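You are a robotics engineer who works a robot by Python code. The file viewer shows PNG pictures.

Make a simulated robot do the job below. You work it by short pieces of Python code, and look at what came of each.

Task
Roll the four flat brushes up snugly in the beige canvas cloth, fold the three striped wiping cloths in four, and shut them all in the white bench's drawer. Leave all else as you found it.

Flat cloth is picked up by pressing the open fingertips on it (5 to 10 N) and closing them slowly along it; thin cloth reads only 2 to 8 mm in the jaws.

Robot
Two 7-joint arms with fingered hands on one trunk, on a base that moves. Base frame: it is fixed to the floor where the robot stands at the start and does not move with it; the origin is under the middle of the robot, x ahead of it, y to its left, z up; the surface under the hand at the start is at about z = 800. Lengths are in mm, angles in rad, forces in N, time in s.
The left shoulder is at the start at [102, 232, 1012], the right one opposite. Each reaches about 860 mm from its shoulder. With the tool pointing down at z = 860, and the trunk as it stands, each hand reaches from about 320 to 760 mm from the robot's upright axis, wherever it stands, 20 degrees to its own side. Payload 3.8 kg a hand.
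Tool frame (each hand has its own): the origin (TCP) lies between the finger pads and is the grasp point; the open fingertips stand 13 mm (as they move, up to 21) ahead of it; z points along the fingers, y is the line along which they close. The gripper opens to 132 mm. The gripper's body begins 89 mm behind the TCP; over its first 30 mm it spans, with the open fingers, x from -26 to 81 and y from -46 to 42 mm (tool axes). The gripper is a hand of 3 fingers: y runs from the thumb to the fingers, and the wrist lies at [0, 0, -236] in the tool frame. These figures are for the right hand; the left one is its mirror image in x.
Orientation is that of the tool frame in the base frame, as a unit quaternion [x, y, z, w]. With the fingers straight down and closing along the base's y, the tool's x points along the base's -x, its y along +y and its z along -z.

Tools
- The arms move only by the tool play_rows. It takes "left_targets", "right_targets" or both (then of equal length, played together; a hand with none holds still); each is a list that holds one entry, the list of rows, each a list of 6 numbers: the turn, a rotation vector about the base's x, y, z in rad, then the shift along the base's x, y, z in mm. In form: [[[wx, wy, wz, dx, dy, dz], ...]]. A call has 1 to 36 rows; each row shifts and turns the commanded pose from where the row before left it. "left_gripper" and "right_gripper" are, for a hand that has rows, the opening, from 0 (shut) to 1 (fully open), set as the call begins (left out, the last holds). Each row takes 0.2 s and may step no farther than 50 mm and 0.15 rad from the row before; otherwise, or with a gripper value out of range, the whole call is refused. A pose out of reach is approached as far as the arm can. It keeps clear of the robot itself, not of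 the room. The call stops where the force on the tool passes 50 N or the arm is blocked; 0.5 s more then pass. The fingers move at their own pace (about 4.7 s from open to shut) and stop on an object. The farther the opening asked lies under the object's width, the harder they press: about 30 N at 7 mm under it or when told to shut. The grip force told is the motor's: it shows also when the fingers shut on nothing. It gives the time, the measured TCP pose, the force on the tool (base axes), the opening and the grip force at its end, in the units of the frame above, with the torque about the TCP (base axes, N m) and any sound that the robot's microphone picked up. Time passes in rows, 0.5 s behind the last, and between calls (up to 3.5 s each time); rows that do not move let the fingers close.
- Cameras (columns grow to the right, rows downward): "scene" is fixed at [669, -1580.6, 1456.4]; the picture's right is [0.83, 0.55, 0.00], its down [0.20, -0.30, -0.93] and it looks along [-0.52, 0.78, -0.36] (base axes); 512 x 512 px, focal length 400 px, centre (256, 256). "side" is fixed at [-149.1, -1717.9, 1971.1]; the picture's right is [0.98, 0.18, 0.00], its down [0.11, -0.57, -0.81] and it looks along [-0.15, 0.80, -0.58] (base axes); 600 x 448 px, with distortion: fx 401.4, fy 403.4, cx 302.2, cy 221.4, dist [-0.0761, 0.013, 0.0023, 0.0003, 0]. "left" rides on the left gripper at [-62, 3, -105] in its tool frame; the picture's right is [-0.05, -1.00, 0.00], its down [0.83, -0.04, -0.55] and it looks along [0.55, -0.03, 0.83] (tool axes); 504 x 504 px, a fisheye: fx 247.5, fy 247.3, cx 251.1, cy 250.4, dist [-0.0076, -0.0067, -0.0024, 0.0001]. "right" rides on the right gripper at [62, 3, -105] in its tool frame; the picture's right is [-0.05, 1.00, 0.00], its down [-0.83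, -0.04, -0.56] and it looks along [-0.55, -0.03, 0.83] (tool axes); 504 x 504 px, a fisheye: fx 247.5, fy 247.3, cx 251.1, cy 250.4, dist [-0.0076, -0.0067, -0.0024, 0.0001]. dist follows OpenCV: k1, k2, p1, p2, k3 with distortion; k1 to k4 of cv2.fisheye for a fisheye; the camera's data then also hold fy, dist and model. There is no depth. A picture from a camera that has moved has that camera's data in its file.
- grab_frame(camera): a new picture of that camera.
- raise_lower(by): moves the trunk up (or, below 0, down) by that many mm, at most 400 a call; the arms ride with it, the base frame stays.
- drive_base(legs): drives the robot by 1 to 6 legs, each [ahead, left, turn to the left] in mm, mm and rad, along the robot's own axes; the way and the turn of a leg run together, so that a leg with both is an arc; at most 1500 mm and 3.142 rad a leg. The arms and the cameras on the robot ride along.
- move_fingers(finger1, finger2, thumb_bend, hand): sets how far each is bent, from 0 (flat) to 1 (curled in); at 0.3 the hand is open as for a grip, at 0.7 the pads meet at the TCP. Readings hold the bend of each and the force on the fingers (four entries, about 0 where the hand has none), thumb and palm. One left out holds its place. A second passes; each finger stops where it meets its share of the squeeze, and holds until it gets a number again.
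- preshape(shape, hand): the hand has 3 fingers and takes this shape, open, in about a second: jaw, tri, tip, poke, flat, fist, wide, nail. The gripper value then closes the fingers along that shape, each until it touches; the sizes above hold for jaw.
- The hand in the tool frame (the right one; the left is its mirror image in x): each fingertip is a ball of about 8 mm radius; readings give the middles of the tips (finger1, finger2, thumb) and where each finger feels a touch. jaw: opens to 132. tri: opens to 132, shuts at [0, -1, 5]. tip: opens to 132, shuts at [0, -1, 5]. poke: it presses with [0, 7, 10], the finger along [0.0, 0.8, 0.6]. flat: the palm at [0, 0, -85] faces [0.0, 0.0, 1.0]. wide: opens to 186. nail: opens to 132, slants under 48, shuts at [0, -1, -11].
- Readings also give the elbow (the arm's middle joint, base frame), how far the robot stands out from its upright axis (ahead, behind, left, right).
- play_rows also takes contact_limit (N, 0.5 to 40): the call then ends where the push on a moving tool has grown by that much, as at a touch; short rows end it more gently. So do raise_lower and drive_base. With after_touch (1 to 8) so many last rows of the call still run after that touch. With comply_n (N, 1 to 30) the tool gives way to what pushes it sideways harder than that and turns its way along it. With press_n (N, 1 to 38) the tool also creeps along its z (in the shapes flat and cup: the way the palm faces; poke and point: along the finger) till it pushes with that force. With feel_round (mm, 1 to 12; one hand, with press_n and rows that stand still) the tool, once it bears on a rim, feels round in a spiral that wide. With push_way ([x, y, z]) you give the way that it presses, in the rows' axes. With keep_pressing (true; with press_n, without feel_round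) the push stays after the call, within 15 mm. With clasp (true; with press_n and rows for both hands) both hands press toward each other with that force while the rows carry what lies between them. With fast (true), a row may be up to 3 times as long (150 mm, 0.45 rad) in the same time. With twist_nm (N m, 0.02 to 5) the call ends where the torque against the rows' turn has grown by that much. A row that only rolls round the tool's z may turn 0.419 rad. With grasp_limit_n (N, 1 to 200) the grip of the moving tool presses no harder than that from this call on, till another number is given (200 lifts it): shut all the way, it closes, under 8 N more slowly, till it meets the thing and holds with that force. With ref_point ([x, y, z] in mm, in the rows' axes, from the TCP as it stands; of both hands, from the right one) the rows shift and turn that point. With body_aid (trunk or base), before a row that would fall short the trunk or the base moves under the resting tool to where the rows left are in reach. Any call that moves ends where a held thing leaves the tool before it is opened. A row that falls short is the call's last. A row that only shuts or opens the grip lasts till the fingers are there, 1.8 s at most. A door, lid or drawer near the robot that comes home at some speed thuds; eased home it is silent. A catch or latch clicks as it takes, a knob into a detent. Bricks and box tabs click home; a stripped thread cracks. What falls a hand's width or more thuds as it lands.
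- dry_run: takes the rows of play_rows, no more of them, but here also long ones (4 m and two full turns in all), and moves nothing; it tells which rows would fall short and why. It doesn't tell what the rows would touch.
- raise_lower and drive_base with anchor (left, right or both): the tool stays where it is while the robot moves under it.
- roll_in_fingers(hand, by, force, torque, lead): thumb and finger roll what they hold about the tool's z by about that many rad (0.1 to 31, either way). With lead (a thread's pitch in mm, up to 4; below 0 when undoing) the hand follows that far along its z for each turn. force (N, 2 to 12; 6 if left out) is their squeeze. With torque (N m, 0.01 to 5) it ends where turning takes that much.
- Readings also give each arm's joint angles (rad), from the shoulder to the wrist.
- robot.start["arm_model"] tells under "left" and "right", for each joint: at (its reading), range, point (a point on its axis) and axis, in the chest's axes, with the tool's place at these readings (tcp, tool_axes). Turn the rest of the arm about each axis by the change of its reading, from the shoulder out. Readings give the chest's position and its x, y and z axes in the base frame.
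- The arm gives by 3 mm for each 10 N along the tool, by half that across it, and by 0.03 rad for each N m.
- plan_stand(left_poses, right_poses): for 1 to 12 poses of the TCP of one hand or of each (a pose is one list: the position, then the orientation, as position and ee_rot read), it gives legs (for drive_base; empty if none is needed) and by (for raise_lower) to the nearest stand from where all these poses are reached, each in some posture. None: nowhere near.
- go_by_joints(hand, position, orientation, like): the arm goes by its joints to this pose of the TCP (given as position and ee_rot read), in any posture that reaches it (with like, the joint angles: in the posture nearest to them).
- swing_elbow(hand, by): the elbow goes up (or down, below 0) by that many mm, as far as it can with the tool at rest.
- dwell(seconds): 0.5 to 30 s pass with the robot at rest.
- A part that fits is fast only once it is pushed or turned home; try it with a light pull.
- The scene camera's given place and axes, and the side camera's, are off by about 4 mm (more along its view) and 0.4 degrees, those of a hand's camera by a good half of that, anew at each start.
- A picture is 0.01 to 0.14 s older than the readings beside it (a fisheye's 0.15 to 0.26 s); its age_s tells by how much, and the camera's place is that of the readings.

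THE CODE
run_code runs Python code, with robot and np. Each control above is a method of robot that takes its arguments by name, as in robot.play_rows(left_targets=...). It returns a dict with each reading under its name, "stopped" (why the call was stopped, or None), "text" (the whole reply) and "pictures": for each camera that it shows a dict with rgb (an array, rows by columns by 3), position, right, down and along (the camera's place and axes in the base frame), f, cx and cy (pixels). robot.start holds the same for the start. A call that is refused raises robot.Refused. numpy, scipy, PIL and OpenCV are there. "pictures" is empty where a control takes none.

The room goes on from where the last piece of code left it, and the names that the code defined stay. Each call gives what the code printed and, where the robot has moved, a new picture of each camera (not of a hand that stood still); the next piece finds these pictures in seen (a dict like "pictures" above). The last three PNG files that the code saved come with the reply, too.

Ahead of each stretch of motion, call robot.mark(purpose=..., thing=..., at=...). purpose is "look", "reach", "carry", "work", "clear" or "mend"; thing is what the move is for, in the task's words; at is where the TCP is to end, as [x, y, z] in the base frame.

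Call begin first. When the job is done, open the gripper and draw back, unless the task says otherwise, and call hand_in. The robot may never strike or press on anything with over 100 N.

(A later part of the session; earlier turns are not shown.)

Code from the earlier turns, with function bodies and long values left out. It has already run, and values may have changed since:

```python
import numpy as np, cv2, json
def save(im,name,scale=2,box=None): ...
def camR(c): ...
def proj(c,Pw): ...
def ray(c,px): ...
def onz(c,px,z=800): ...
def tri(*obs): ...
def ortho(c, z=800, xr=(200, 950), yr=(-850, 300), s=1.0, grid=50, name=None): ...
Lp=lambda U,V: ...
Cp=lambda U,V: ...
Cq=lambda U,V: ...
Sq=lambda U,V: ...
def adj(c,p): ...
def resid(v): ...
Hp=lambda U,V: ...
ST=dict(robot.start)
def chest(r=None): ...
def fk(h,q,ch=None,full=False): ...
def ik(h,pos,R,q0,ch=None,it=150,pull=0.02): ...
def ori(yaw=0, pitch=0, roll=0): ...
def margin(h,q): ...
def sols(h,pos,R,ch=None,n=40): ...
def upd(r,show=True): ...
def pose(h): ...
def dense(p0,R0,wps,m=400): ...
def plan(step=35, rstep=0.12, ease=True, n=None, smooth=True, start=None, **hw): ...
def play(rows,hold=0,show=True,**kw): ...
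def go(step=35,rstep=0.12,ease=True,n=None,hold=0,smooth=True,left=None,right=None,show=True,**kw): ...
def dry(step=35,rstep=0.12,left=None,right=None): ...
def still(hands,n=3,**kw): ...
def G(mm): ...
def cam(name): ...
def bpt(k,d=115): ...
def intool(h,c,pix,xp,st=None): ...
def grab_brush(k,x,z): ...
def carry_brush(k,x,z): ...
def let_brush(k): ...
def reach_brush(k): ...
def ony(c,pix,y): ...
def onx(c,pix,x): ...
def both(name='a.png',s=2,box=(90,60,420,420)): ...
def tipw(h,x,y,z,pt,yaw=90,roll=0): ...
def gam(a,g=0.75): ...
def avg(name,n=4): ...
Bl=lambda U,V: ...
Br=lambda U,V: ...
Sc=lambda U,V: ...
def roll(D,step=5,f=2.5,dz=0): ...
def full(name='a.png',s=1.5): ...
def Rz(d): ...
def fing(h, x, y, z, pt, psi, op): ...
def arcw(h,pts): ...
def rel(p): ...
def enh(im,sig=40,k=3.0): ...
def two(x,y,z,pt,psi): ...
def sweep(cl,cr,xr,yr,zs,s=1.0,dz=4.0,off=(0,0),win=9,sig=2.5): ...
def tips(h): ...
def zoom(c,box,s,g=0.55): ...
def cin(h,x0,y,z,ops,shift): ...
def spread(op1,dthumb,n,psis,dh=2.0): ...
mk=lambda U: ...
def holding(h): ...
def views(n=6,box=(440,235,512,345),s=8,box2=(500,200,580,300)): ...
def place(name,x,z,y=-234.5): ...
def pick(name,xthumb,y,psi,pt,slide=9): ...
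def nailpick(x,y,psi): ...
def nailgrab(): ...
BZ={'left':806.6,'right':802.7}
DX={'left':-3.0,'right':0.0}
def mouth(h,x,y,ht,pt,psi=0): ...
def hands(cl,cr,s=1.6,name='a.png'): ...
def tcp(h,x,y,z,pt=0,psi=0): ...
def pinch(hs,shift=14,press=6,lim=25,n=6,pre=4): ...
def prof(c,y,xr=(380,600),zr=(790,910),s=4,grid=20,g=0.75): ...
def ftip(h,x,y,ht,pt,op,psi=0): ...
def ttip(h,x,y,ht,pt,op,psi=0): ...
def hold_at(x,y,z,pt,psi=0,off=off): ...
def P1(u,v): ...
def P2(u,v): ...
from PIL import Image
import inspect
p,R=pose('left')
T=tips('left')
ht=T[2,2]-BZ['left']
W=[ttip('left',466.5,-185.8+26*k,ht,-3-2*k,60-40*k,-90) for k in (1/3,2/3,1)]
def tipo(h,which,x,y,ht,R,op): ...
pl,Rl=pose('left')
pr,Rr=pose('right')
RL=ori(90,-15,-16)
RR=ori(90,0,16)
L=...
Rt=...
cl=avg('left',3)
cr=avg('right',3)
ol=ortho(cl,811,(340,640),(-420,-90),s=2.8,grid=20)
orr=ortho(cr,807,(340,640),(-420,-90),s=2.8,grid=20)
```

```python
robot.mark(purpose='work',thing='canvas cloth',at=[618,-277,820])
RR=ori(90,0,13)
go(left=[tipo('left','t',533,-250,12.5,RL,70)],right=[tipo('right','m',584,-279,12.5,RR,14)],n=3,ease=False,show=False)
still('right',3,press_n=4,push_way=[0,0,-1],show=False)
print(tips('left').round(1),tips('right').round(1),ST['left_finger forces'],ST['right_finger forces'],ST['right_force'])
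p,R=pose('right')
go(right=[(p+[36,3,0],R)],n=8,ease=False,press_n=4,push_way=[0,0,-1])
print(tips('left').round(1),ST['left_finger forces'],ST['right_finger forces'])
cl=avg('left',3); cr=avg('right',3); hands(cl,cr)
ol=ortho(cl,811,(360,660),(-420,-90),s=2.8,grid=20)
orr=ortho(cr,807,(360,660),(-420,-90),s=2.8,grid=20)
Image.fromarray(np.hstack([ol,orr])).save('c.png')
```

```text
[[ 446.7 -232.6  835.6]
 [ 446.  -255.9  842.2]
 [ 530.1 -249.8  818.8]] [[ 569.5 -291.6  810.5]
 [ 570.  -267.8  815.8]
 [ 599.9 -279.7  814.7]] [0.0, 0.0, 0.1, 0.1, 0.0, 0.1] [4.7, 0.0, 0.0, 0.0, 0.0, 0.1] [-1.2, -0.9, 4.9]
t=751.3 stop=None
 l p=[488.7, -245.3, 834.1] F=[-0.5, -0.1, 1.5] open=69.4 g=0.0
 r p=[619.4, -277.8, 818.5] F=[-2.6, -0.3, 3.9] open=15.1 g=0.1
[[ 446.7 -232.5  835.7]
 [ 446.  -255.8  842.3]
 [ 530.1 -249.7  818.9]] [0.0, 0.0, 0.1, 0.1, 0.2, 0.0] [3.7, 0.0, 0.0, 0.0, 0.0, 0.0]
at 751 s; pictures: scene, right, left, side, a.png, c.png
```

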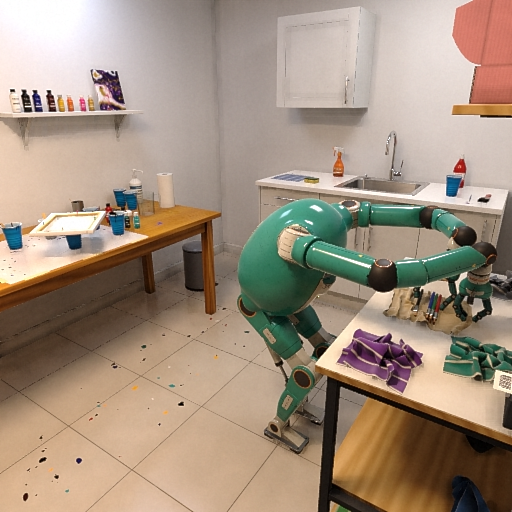

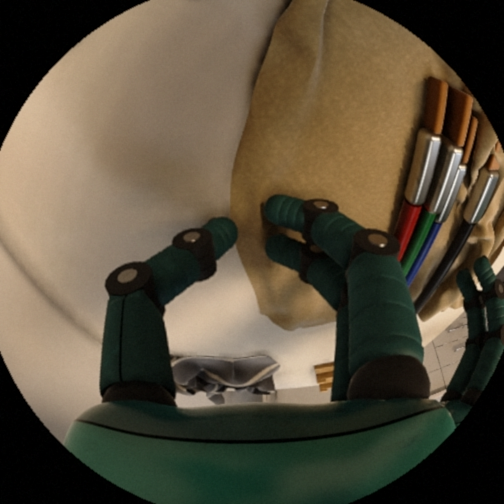

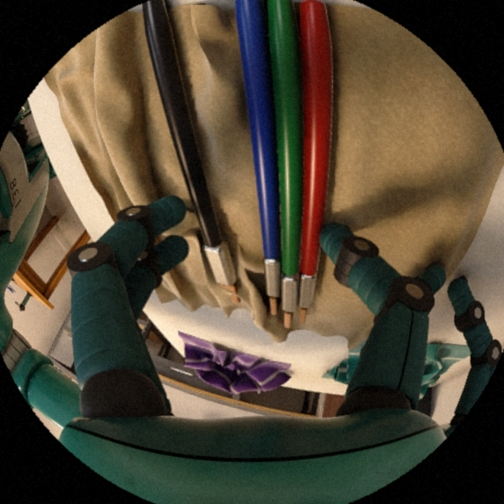

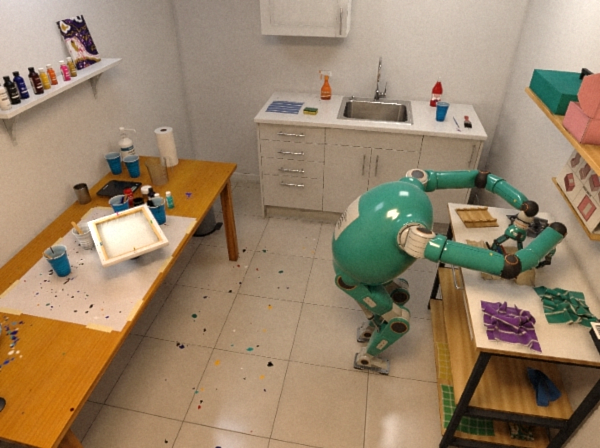

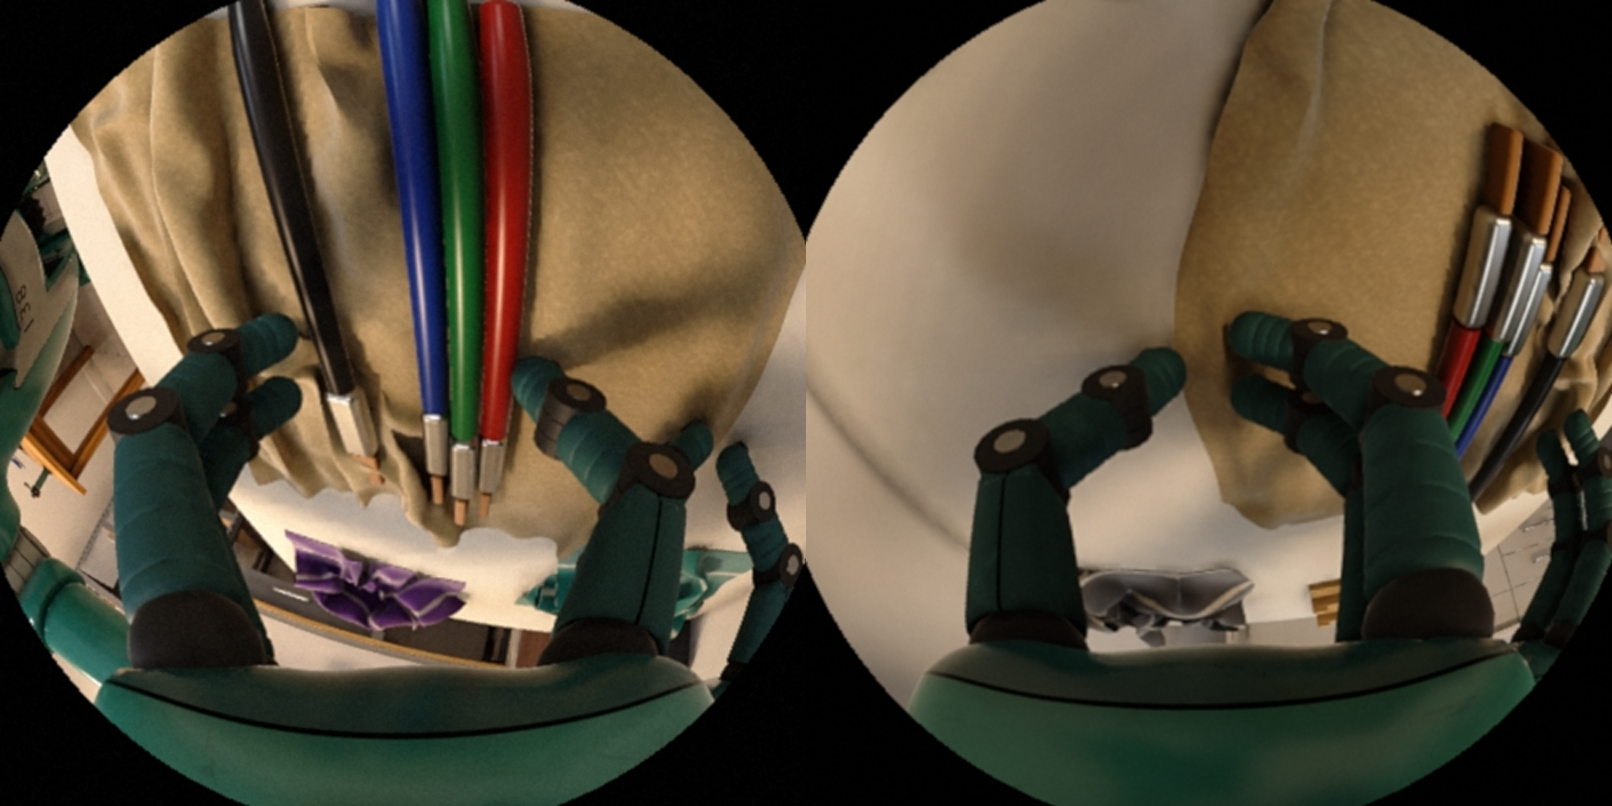

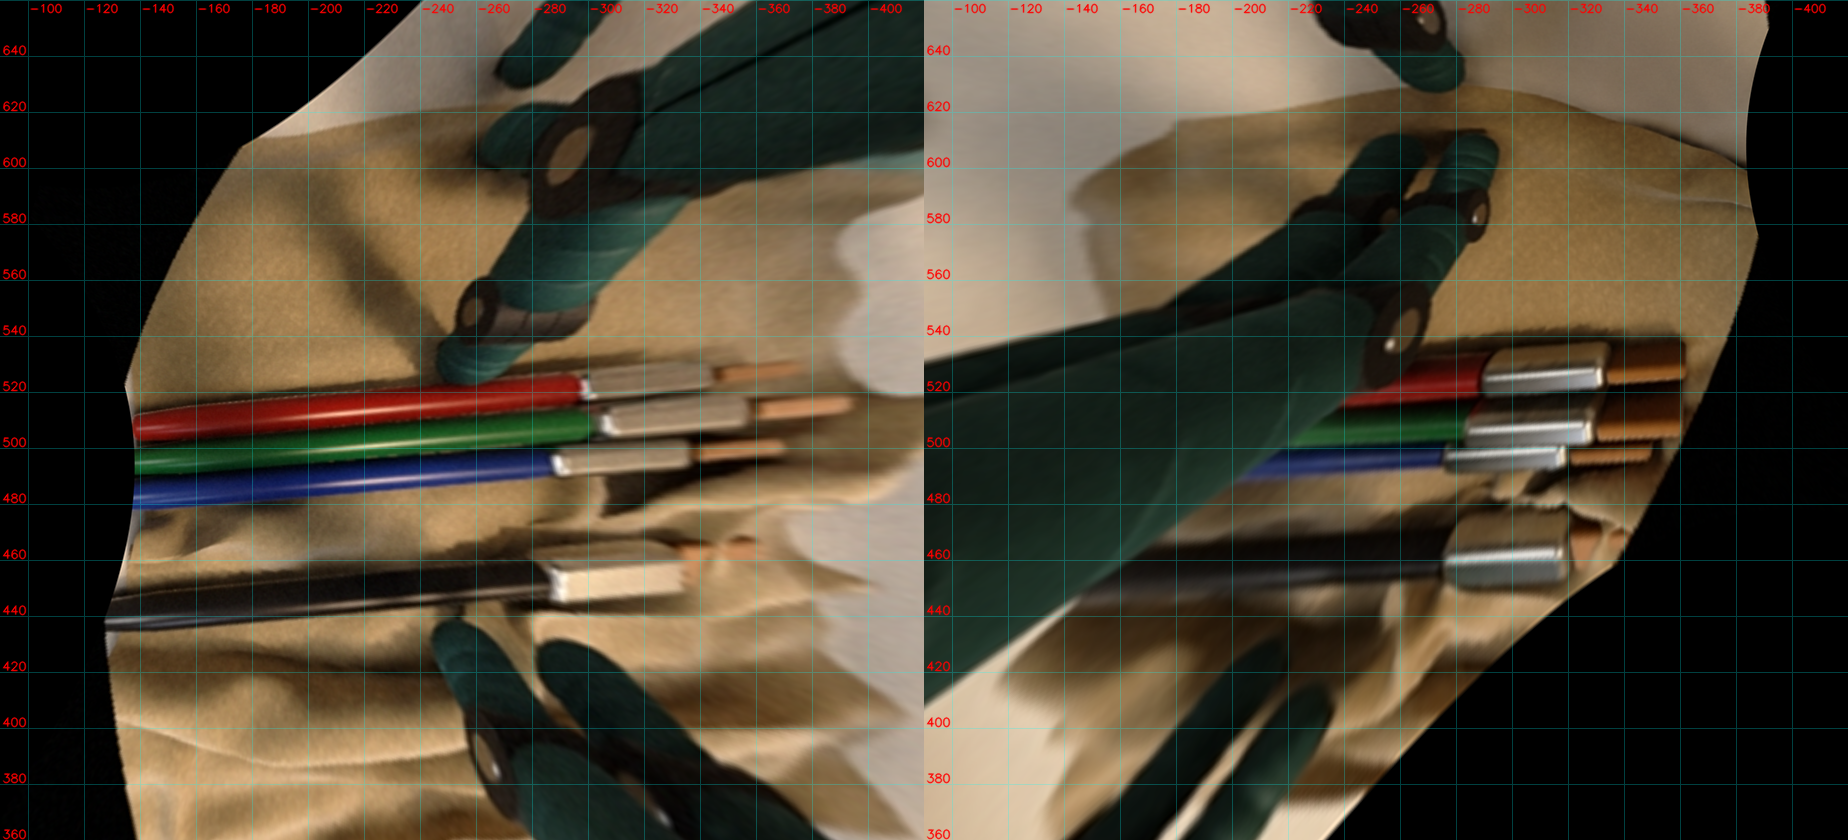

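```python
robot.mark(purpose='work',thing='flat brushes',at=[464,-263,834])
pr,Rr=pose('right')
RR=ori(90,0,4)
T=tips('right'); m=(T[:2].mean(0)+T[2])/2
go(right=[tipo('right','m',m[0],m[1]-2,9.5,RR,15)],n=3,ease=False,hold=2,press_n=8,push_way=[0,0,-1],show=False)
print(tips('right').round(1),ST['right_finger forces'],ST['right_force'])
pr,Rr=pose('right')
go(right=[(pr+[14,0,0],Rr)],n=3,ease=False,press_n=8,push_way=[0,0,-1],keep_pressing=True,show=False)
pl,Rl=pose('left')
go(left=[(pl+[-6,-16,0.5],Rl),(pl+[-22,-20,2],Rl)],n=7,ease=False)
print(tips('left').round(1),ST['left_finger forces'],ST['right_finger forces'])
def look(xr=(360,660),yr=(-420,-90),s=2.8,zl=811,zr=807):
    global cl,cr
    cl=avg('left',3); cr=avg('right',3); hands(cl,cr)
    Image.fromarray(np.hstack([ortho(cl,zl,xr,yr,s=s,grid=20),ortho(cr,zr,xr,yr,s=s,grid=20)])).save('c.png')
look()
```

```text
[[ 607.3 -289.7  811.1]
 [ 607.1 -266.3  812.4]
 [ 637.1 -278.   813. ]] [0.6, 0.1, 0.1, 0.1, 0.1, 0.1] [-2.4, 0.3, 8.1]
t=756.1 stop=None
 l p=[467.0, -265.0, 836.4] F=[0.1, -0.2, 1.0] open=70.0 g=0.0
 r p=[635.0, -278.0, 816.0] F=[-2.1, 0.5, 7.9] open=15.5 g=0.0
[[ 425.  -252.3  838. ]
 [ 424.3 -275.6  844.5]
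 [ 508.4 -269.3  821.3]] [0.0, 0.0, 0.0, 0.0, 0.7, 0.0] [0.4, 0.0, 0.0, 0.0, 0.2, 0.0]
at 756 s; pictures: scene, right, left, side, a.png, c.png
```

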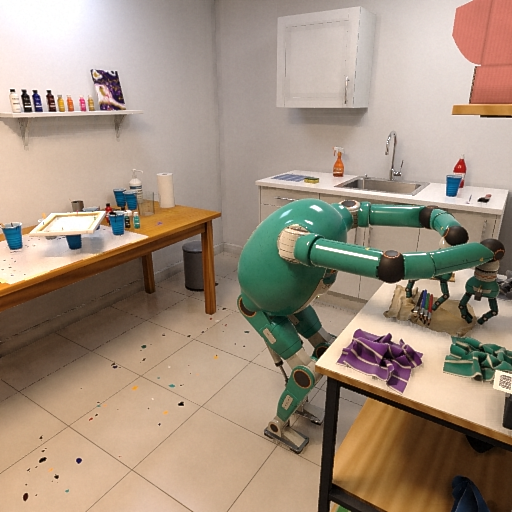

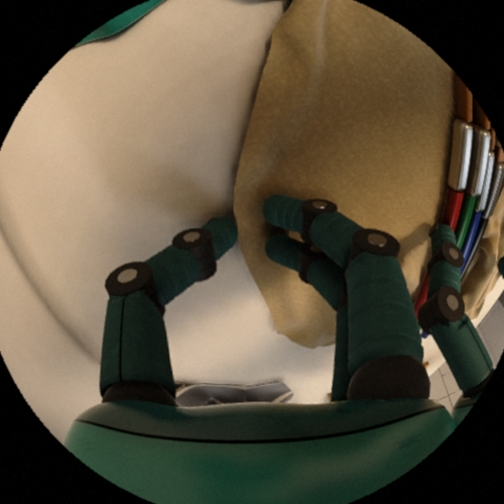

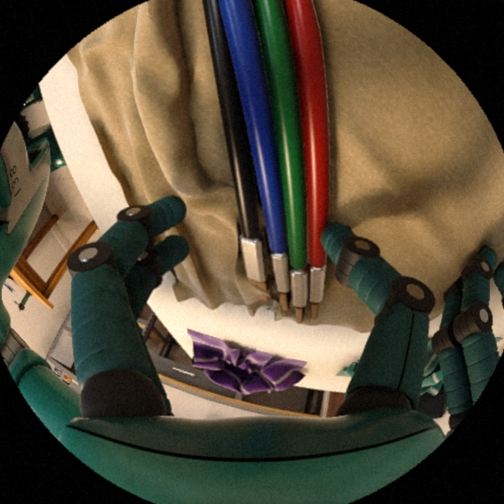

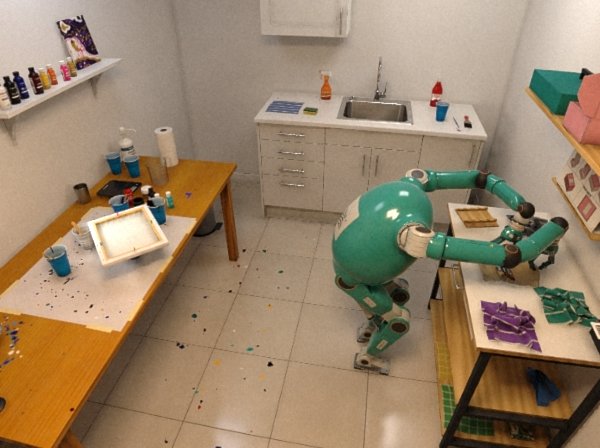

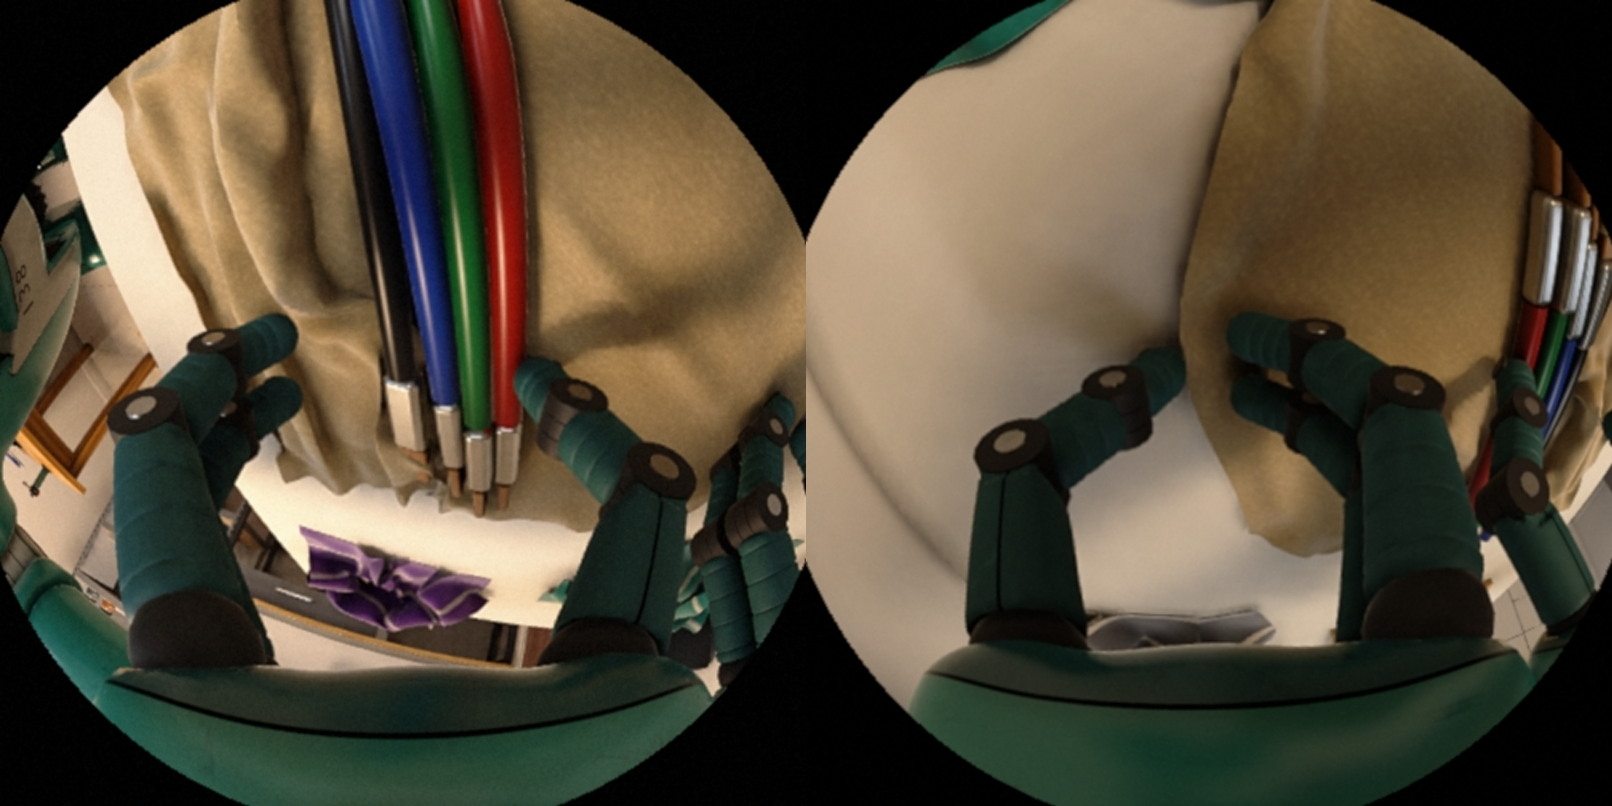

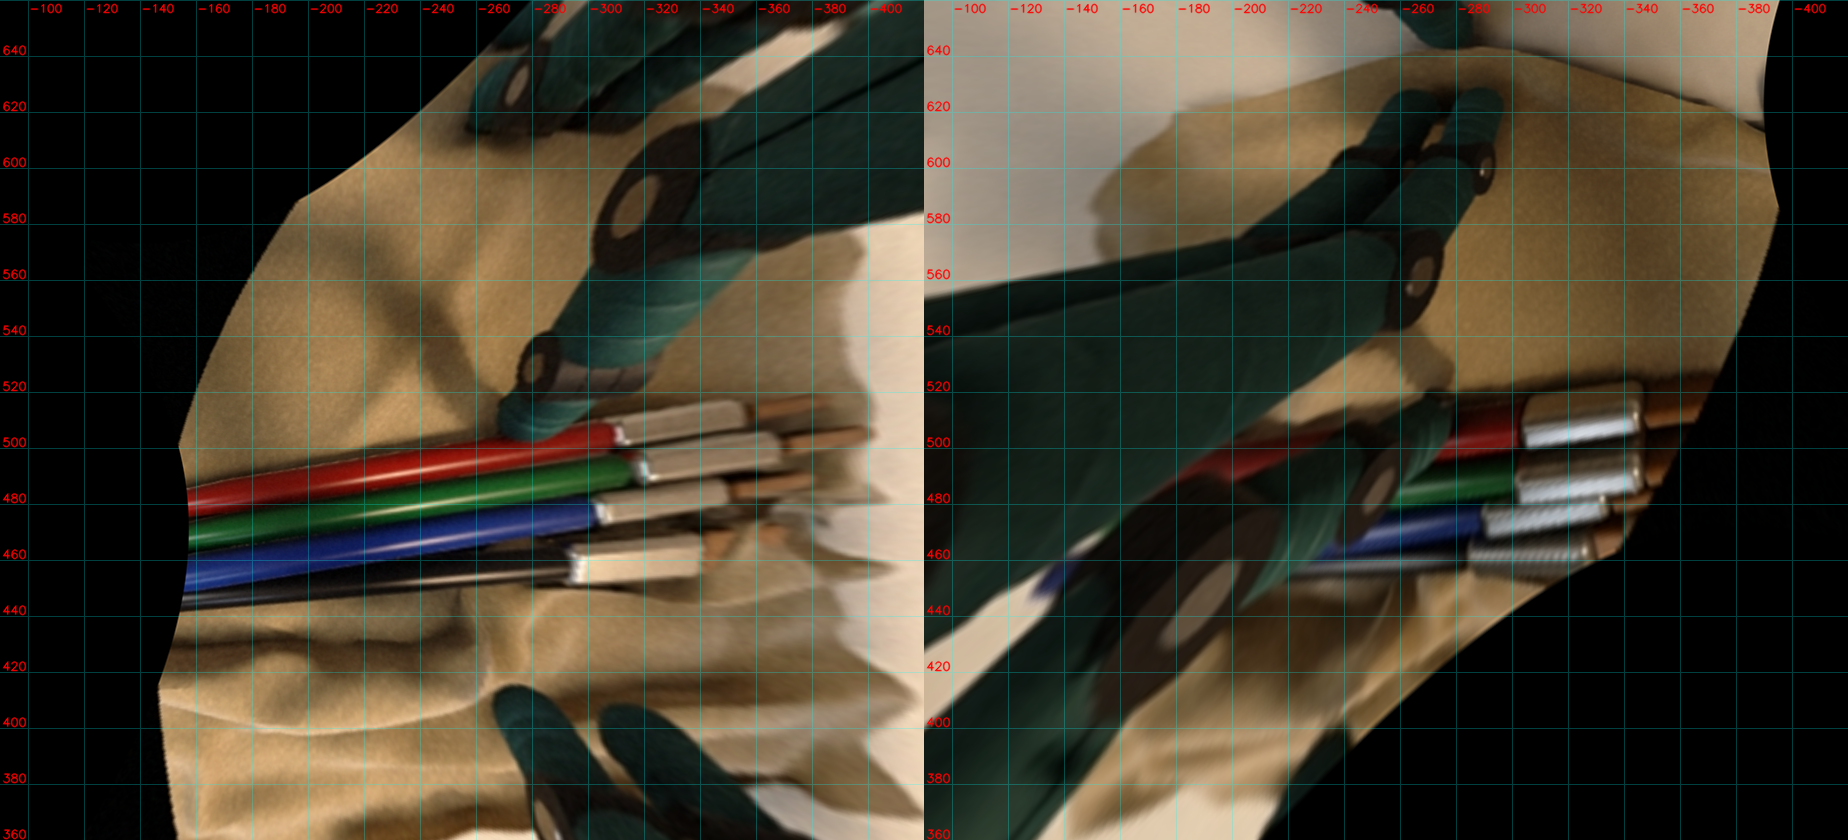

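```python
robot.mark(purpose='reach',thing='canvas cloth',at=[378,-345,862])
pl,Rl=pose('left'); pr,Rr=pose('right')
L=[(pl+[4,0,22],Rl),tcp('left',430,-215,872,0,0),tcp('left',366,-170,862,12,0)]
Rt=[(pr+[0,0,26],Rr),tcp('right',520,-345,872,4,0),tcp('right',380,-350,858,12,0)]
rows=plan(35,0.12,left=L,right=Rt)
r=robot.dry_run(**{h+'_targets':[v.round(4).tolist()] for h,v in rows.items()}); print(r['text'][:200])
if 'every row' in r['text']:
    go(left=L,right=Rt,left_gripper=G(40),right_gripper=G(40))
    look(xr=(320,660),yr=(-430,-90),s=2.6,zl=809,zr=805)
```

```text
every row is in reach
left fingertips at the last pose, as now bent (base frame): [[326.0, -158.0, 847.0], [326.0, -182.0, 847.0], [410.0, -170.0, 867.0]]
right fingertips at the last pose, as now ben
t=758.8 stop=None
 l p=[366.1, -170.1, 862.0] F=[-0.2, 0.0, 1.0] open=41.0 g=0.1
 r p=[380.9, -351.0, 853.4] F=[-0.5, -0.4, -0.2] open=40.3 g=0.0
at 759 s; pictures: scene, right, left, side, a.png, c.png
```

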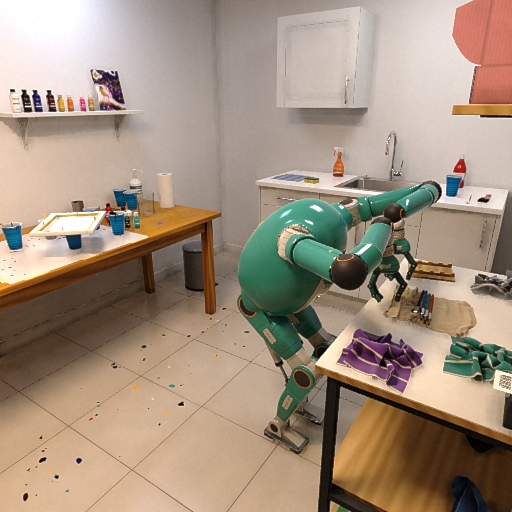

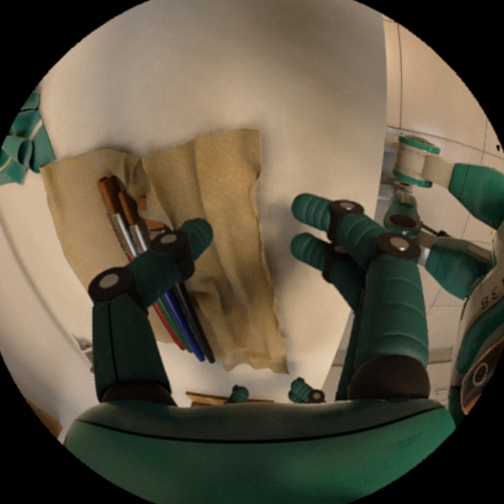

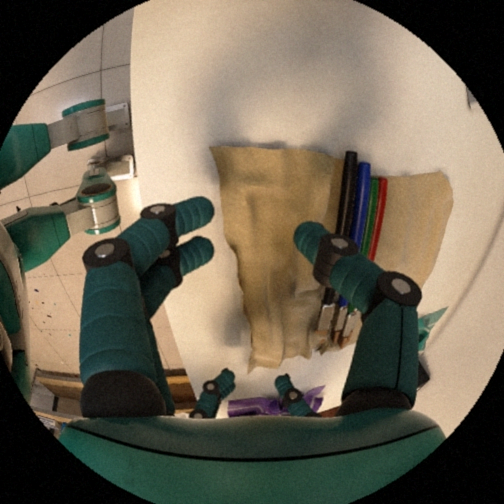

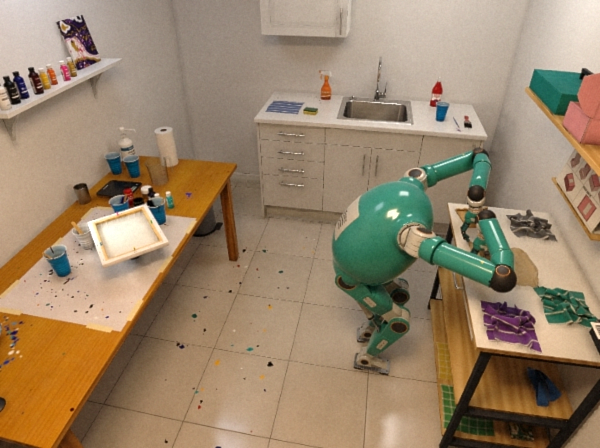

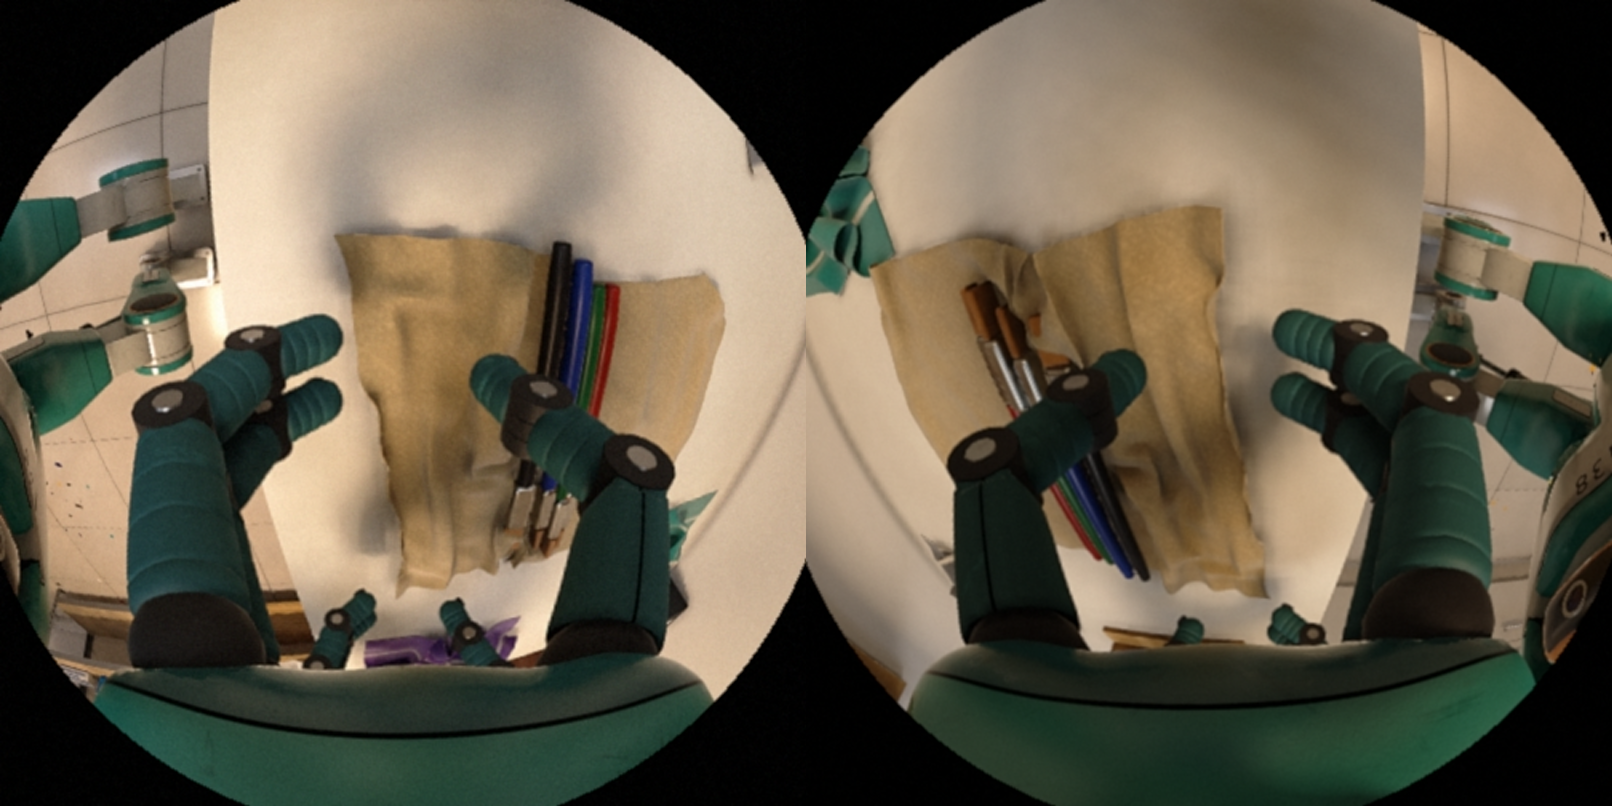

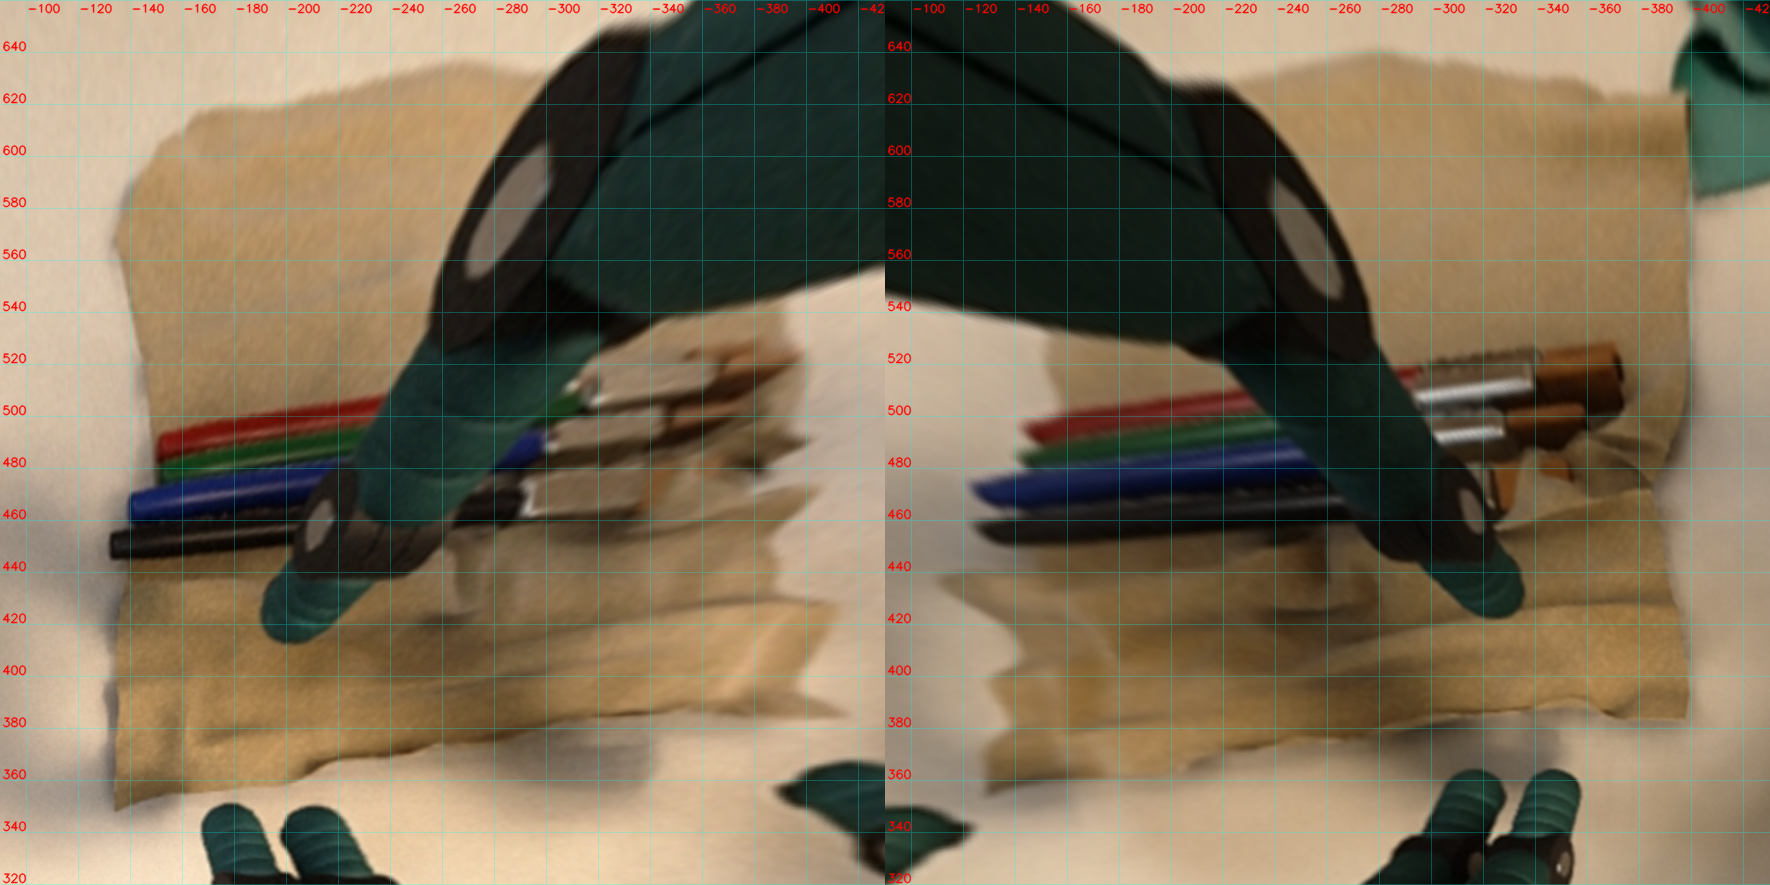

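```python
cl=avg('left',8); cr=avg('right',8); sc=avg('scene',10)
a=zoom(cl,(225,310,345,390),8,0.9); b=zoom(cr,(170,115,290,195),8,0.8)
Image.fromarray(np.hstack([a,b])).save('a.png')
Image.fromarray(zoom(sc,(372,275,492,350),12,0.9)).save('b.png')
print(cl['position'],cr['position'])
```

```text
[ 341.  -107.5  964.2] [ 355.9 -412.9  955. ]
at 759 s; pictures: a.png, b.png
```

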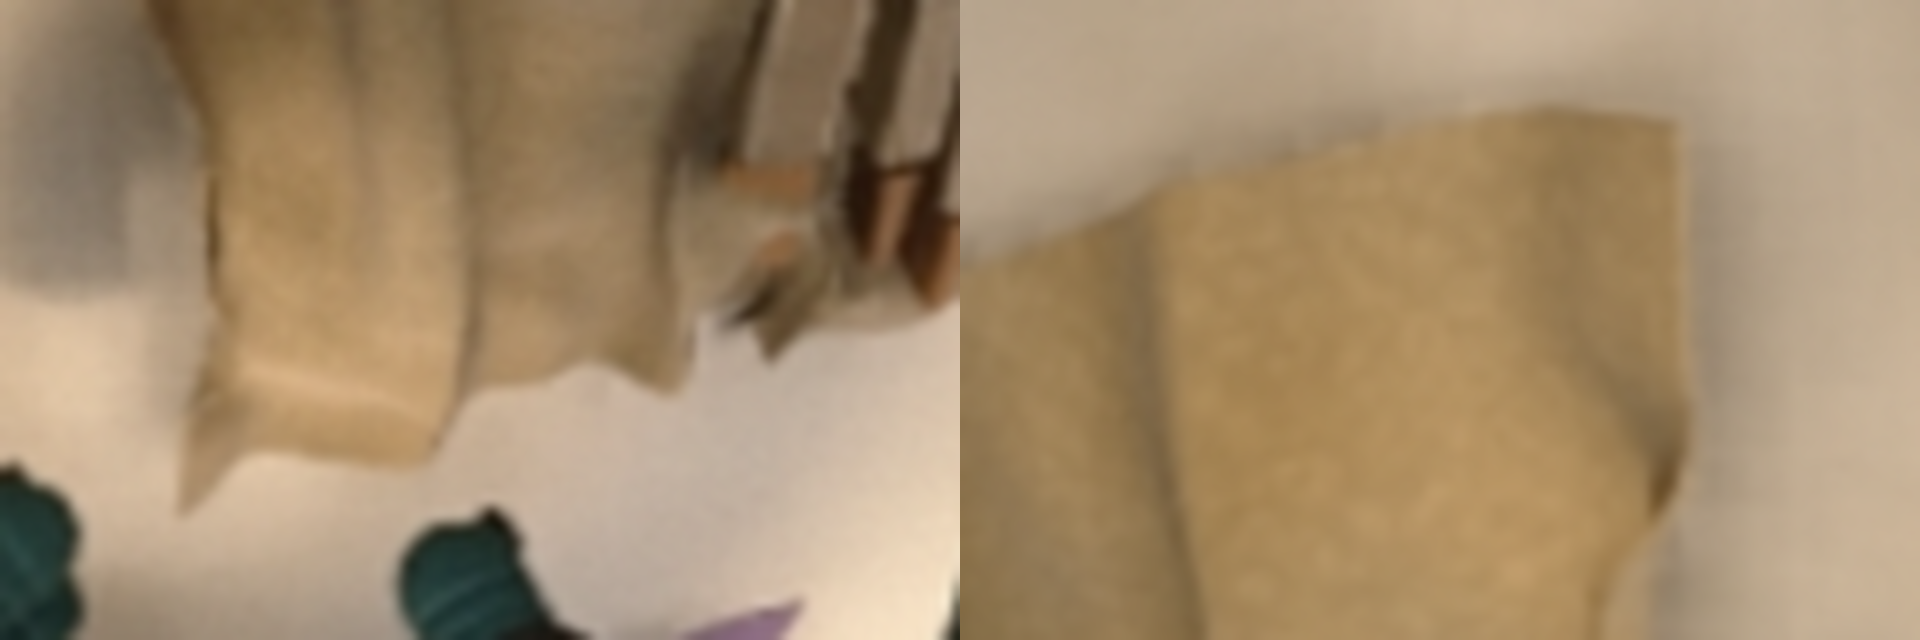

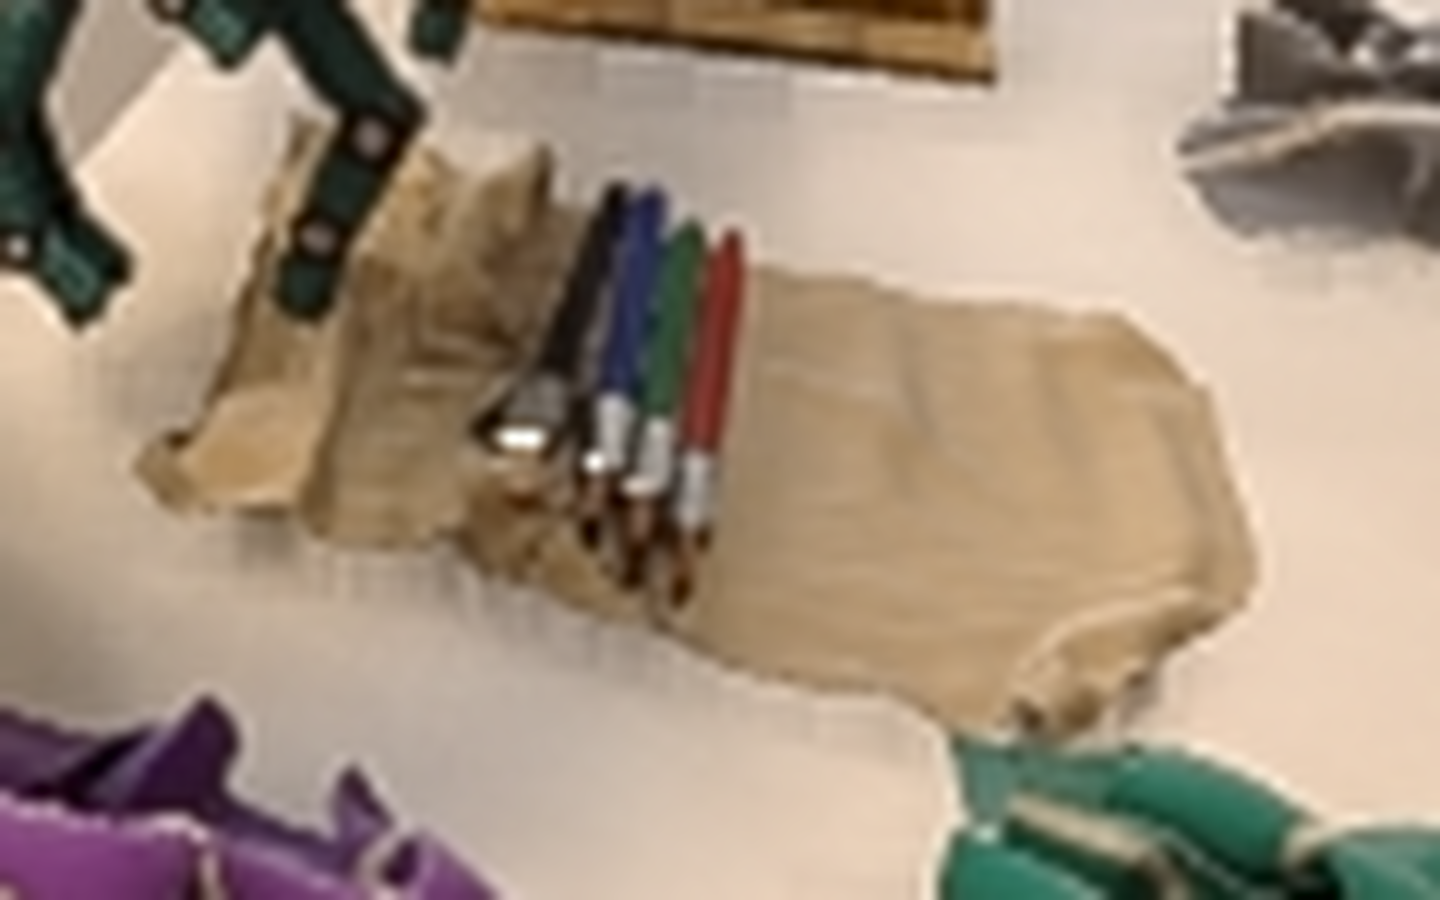

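```python
def tri2(*pairs):
    A=np.zeros((3,3));b=np.zeros(3);L=[]
    for c,uv in pairs:
        o=np.array(c['position'],float); q=onz(c,uv[0],uv[1],800) if len(inspect.signature(onz).parameters)>=4 else onz(c,uv,800)
        d=np.array(q)[:3]-o; d/=np.linalg.norm(d)
        if c is cl: o=o+[3,0,-4]
        M=np.eye(3)-np.outer(d,d);A+=M;b+=M@o;L.append((o,M))
    p=np.linalg.solve(A,b); return p.round(1),[round(float(np.linalg.norm(M@(p-o))),1) for o,M in L]
print('corner',tri2((cl,(247.7,374)),(cr,(259.6,129.8))))
print('kink',tri2((cl,(252.1,349)),(cr,(260.8,165.8))))
print('ridge end',tri2((cl,(225+435/8-.4,310+460/8-.4)),(cr,(170+(1160-960)/8-.4,115+190/8-.4))))
for pt in (20,25,30):
    dry(right=[ftip('right',368,-381,20,pt,30),ftip('right',368,-381,9,pt,30),ftip('right',392,-381,9,pt,30)])
dry(left=[ftip('left',352,-262,20,28,34),ftip('left',352,-262,9,28,34),ftip('left',392,-255,10,28,34),ftip('left',375,-172,10,28,34)])
```

```text
(c, px, z=800)
corner (array([ 383.9, -398.2,  813.4]), [2.0, 2.0])
kink (array([ 390.2, -370.7,  792.4]), [4.2, 4.2])
ridge end (array([ 425.3, -395. ,  812. ]), [2.2, 2.2])
4 rows: right hand would fall short: row 2 (row 2: joint 4 at its end (1 is at the shoulder); short by 6.0 mm and 0.017 rad; another posture of the arm reaches the last pose; with body_aid the robot looks for a place from which the rows are in reach)
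right fingertips at the last pose, as now bent (base frame): [[387.0, -393.0, 810.0], [387.0, -369.0, 810.0], [440.0, -381.0, 831.0]]
5 rows: right hand would fall short: row 3 (row 3: joint 4, 6 at its end (1 is at the shoulder); short by 15.0 mm and 0.087 rad; another posture of the arm reaches the last pose; with body_aid the robot looks for a place from which the rows are in reach)
right fingertips at the last pose, as now bent (base frame): [[387.0, -393.0, 810.0], [387.0, -369.0, 810.0], [439.0, -381.0, 835.0]]
6 rows: right hand would fall short: row 3, 4 (row 3: joint 4, 6 at its end (1 is at the shoulder); short by 10.0 mm and 0.105 rad; another posture of the arm reaches the last pose; with body_aid the robot looks for a place from which the rows are in reach)
right fingertips at the last pose, as now bent (base frame): [[388.0, -393.0, 810.0], [388.0, -369.0, 810.0], [436.0, -381.0, 839.0]]
9 rows: every row is in reach
left fingertips at the last pose, as now bent (base frame): [[370.0, -160.0, 815.0], [370.0, -184.0, 815.0], [420.0, -172.0, 843.0]]
at 759 s; pictures: scene, side
```

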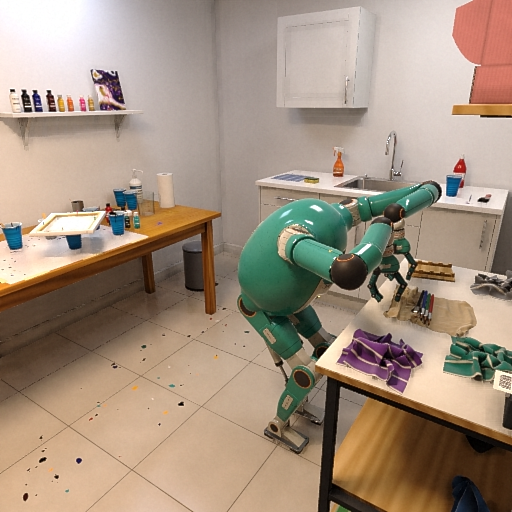

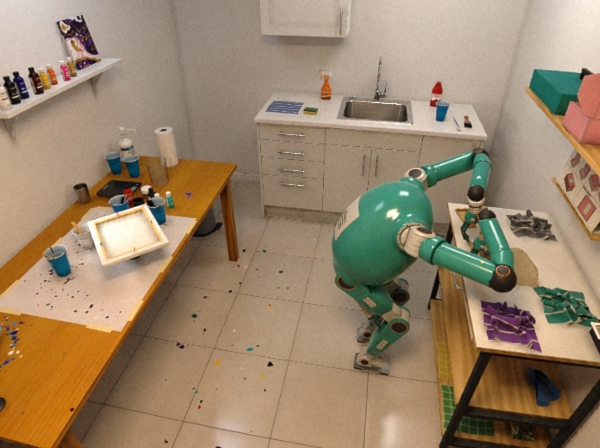

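```python
robot.mark(purpose='reach',thing='canvas cloth',at=[394,-384,818])
Rt=[ftip('right',371,-384,26,5,27,6),ftip('right',371,-385,9,4,27,6)]
L=[ftip('left',352,-215,36,18,36,7),ftip('left',350,-245,26,24,36,7)]
go(left=L,right=Rt,step=22,left_gripper=G(36),right_gripper=G(27))
print(tips('right').round(1),ST['right_finger forces'])
cl=avg('left',3); cr=avg('right',3); hands(cl,cr)
```

```text
t=760.3 stop=None
 l p=[369.0, -243.0, 847.4] F=[-0.3, 0.0, 1.0] open=35.9 g=0.0
 r p=[392.0, -382.5, 818.6] F=[-0.5, -0.6, 0.3] open=26.2 g=0.0
[[ 373.1 -395.8  811.5]
 [ 369.9 -372.5  812.1]
 [ 414.1 -379.9  815.6]] [0.0, 0.0, 0.0, 0.0, 0.0, 0.1]
at 760 s; pictures: scene, right, left, side, a.png
```

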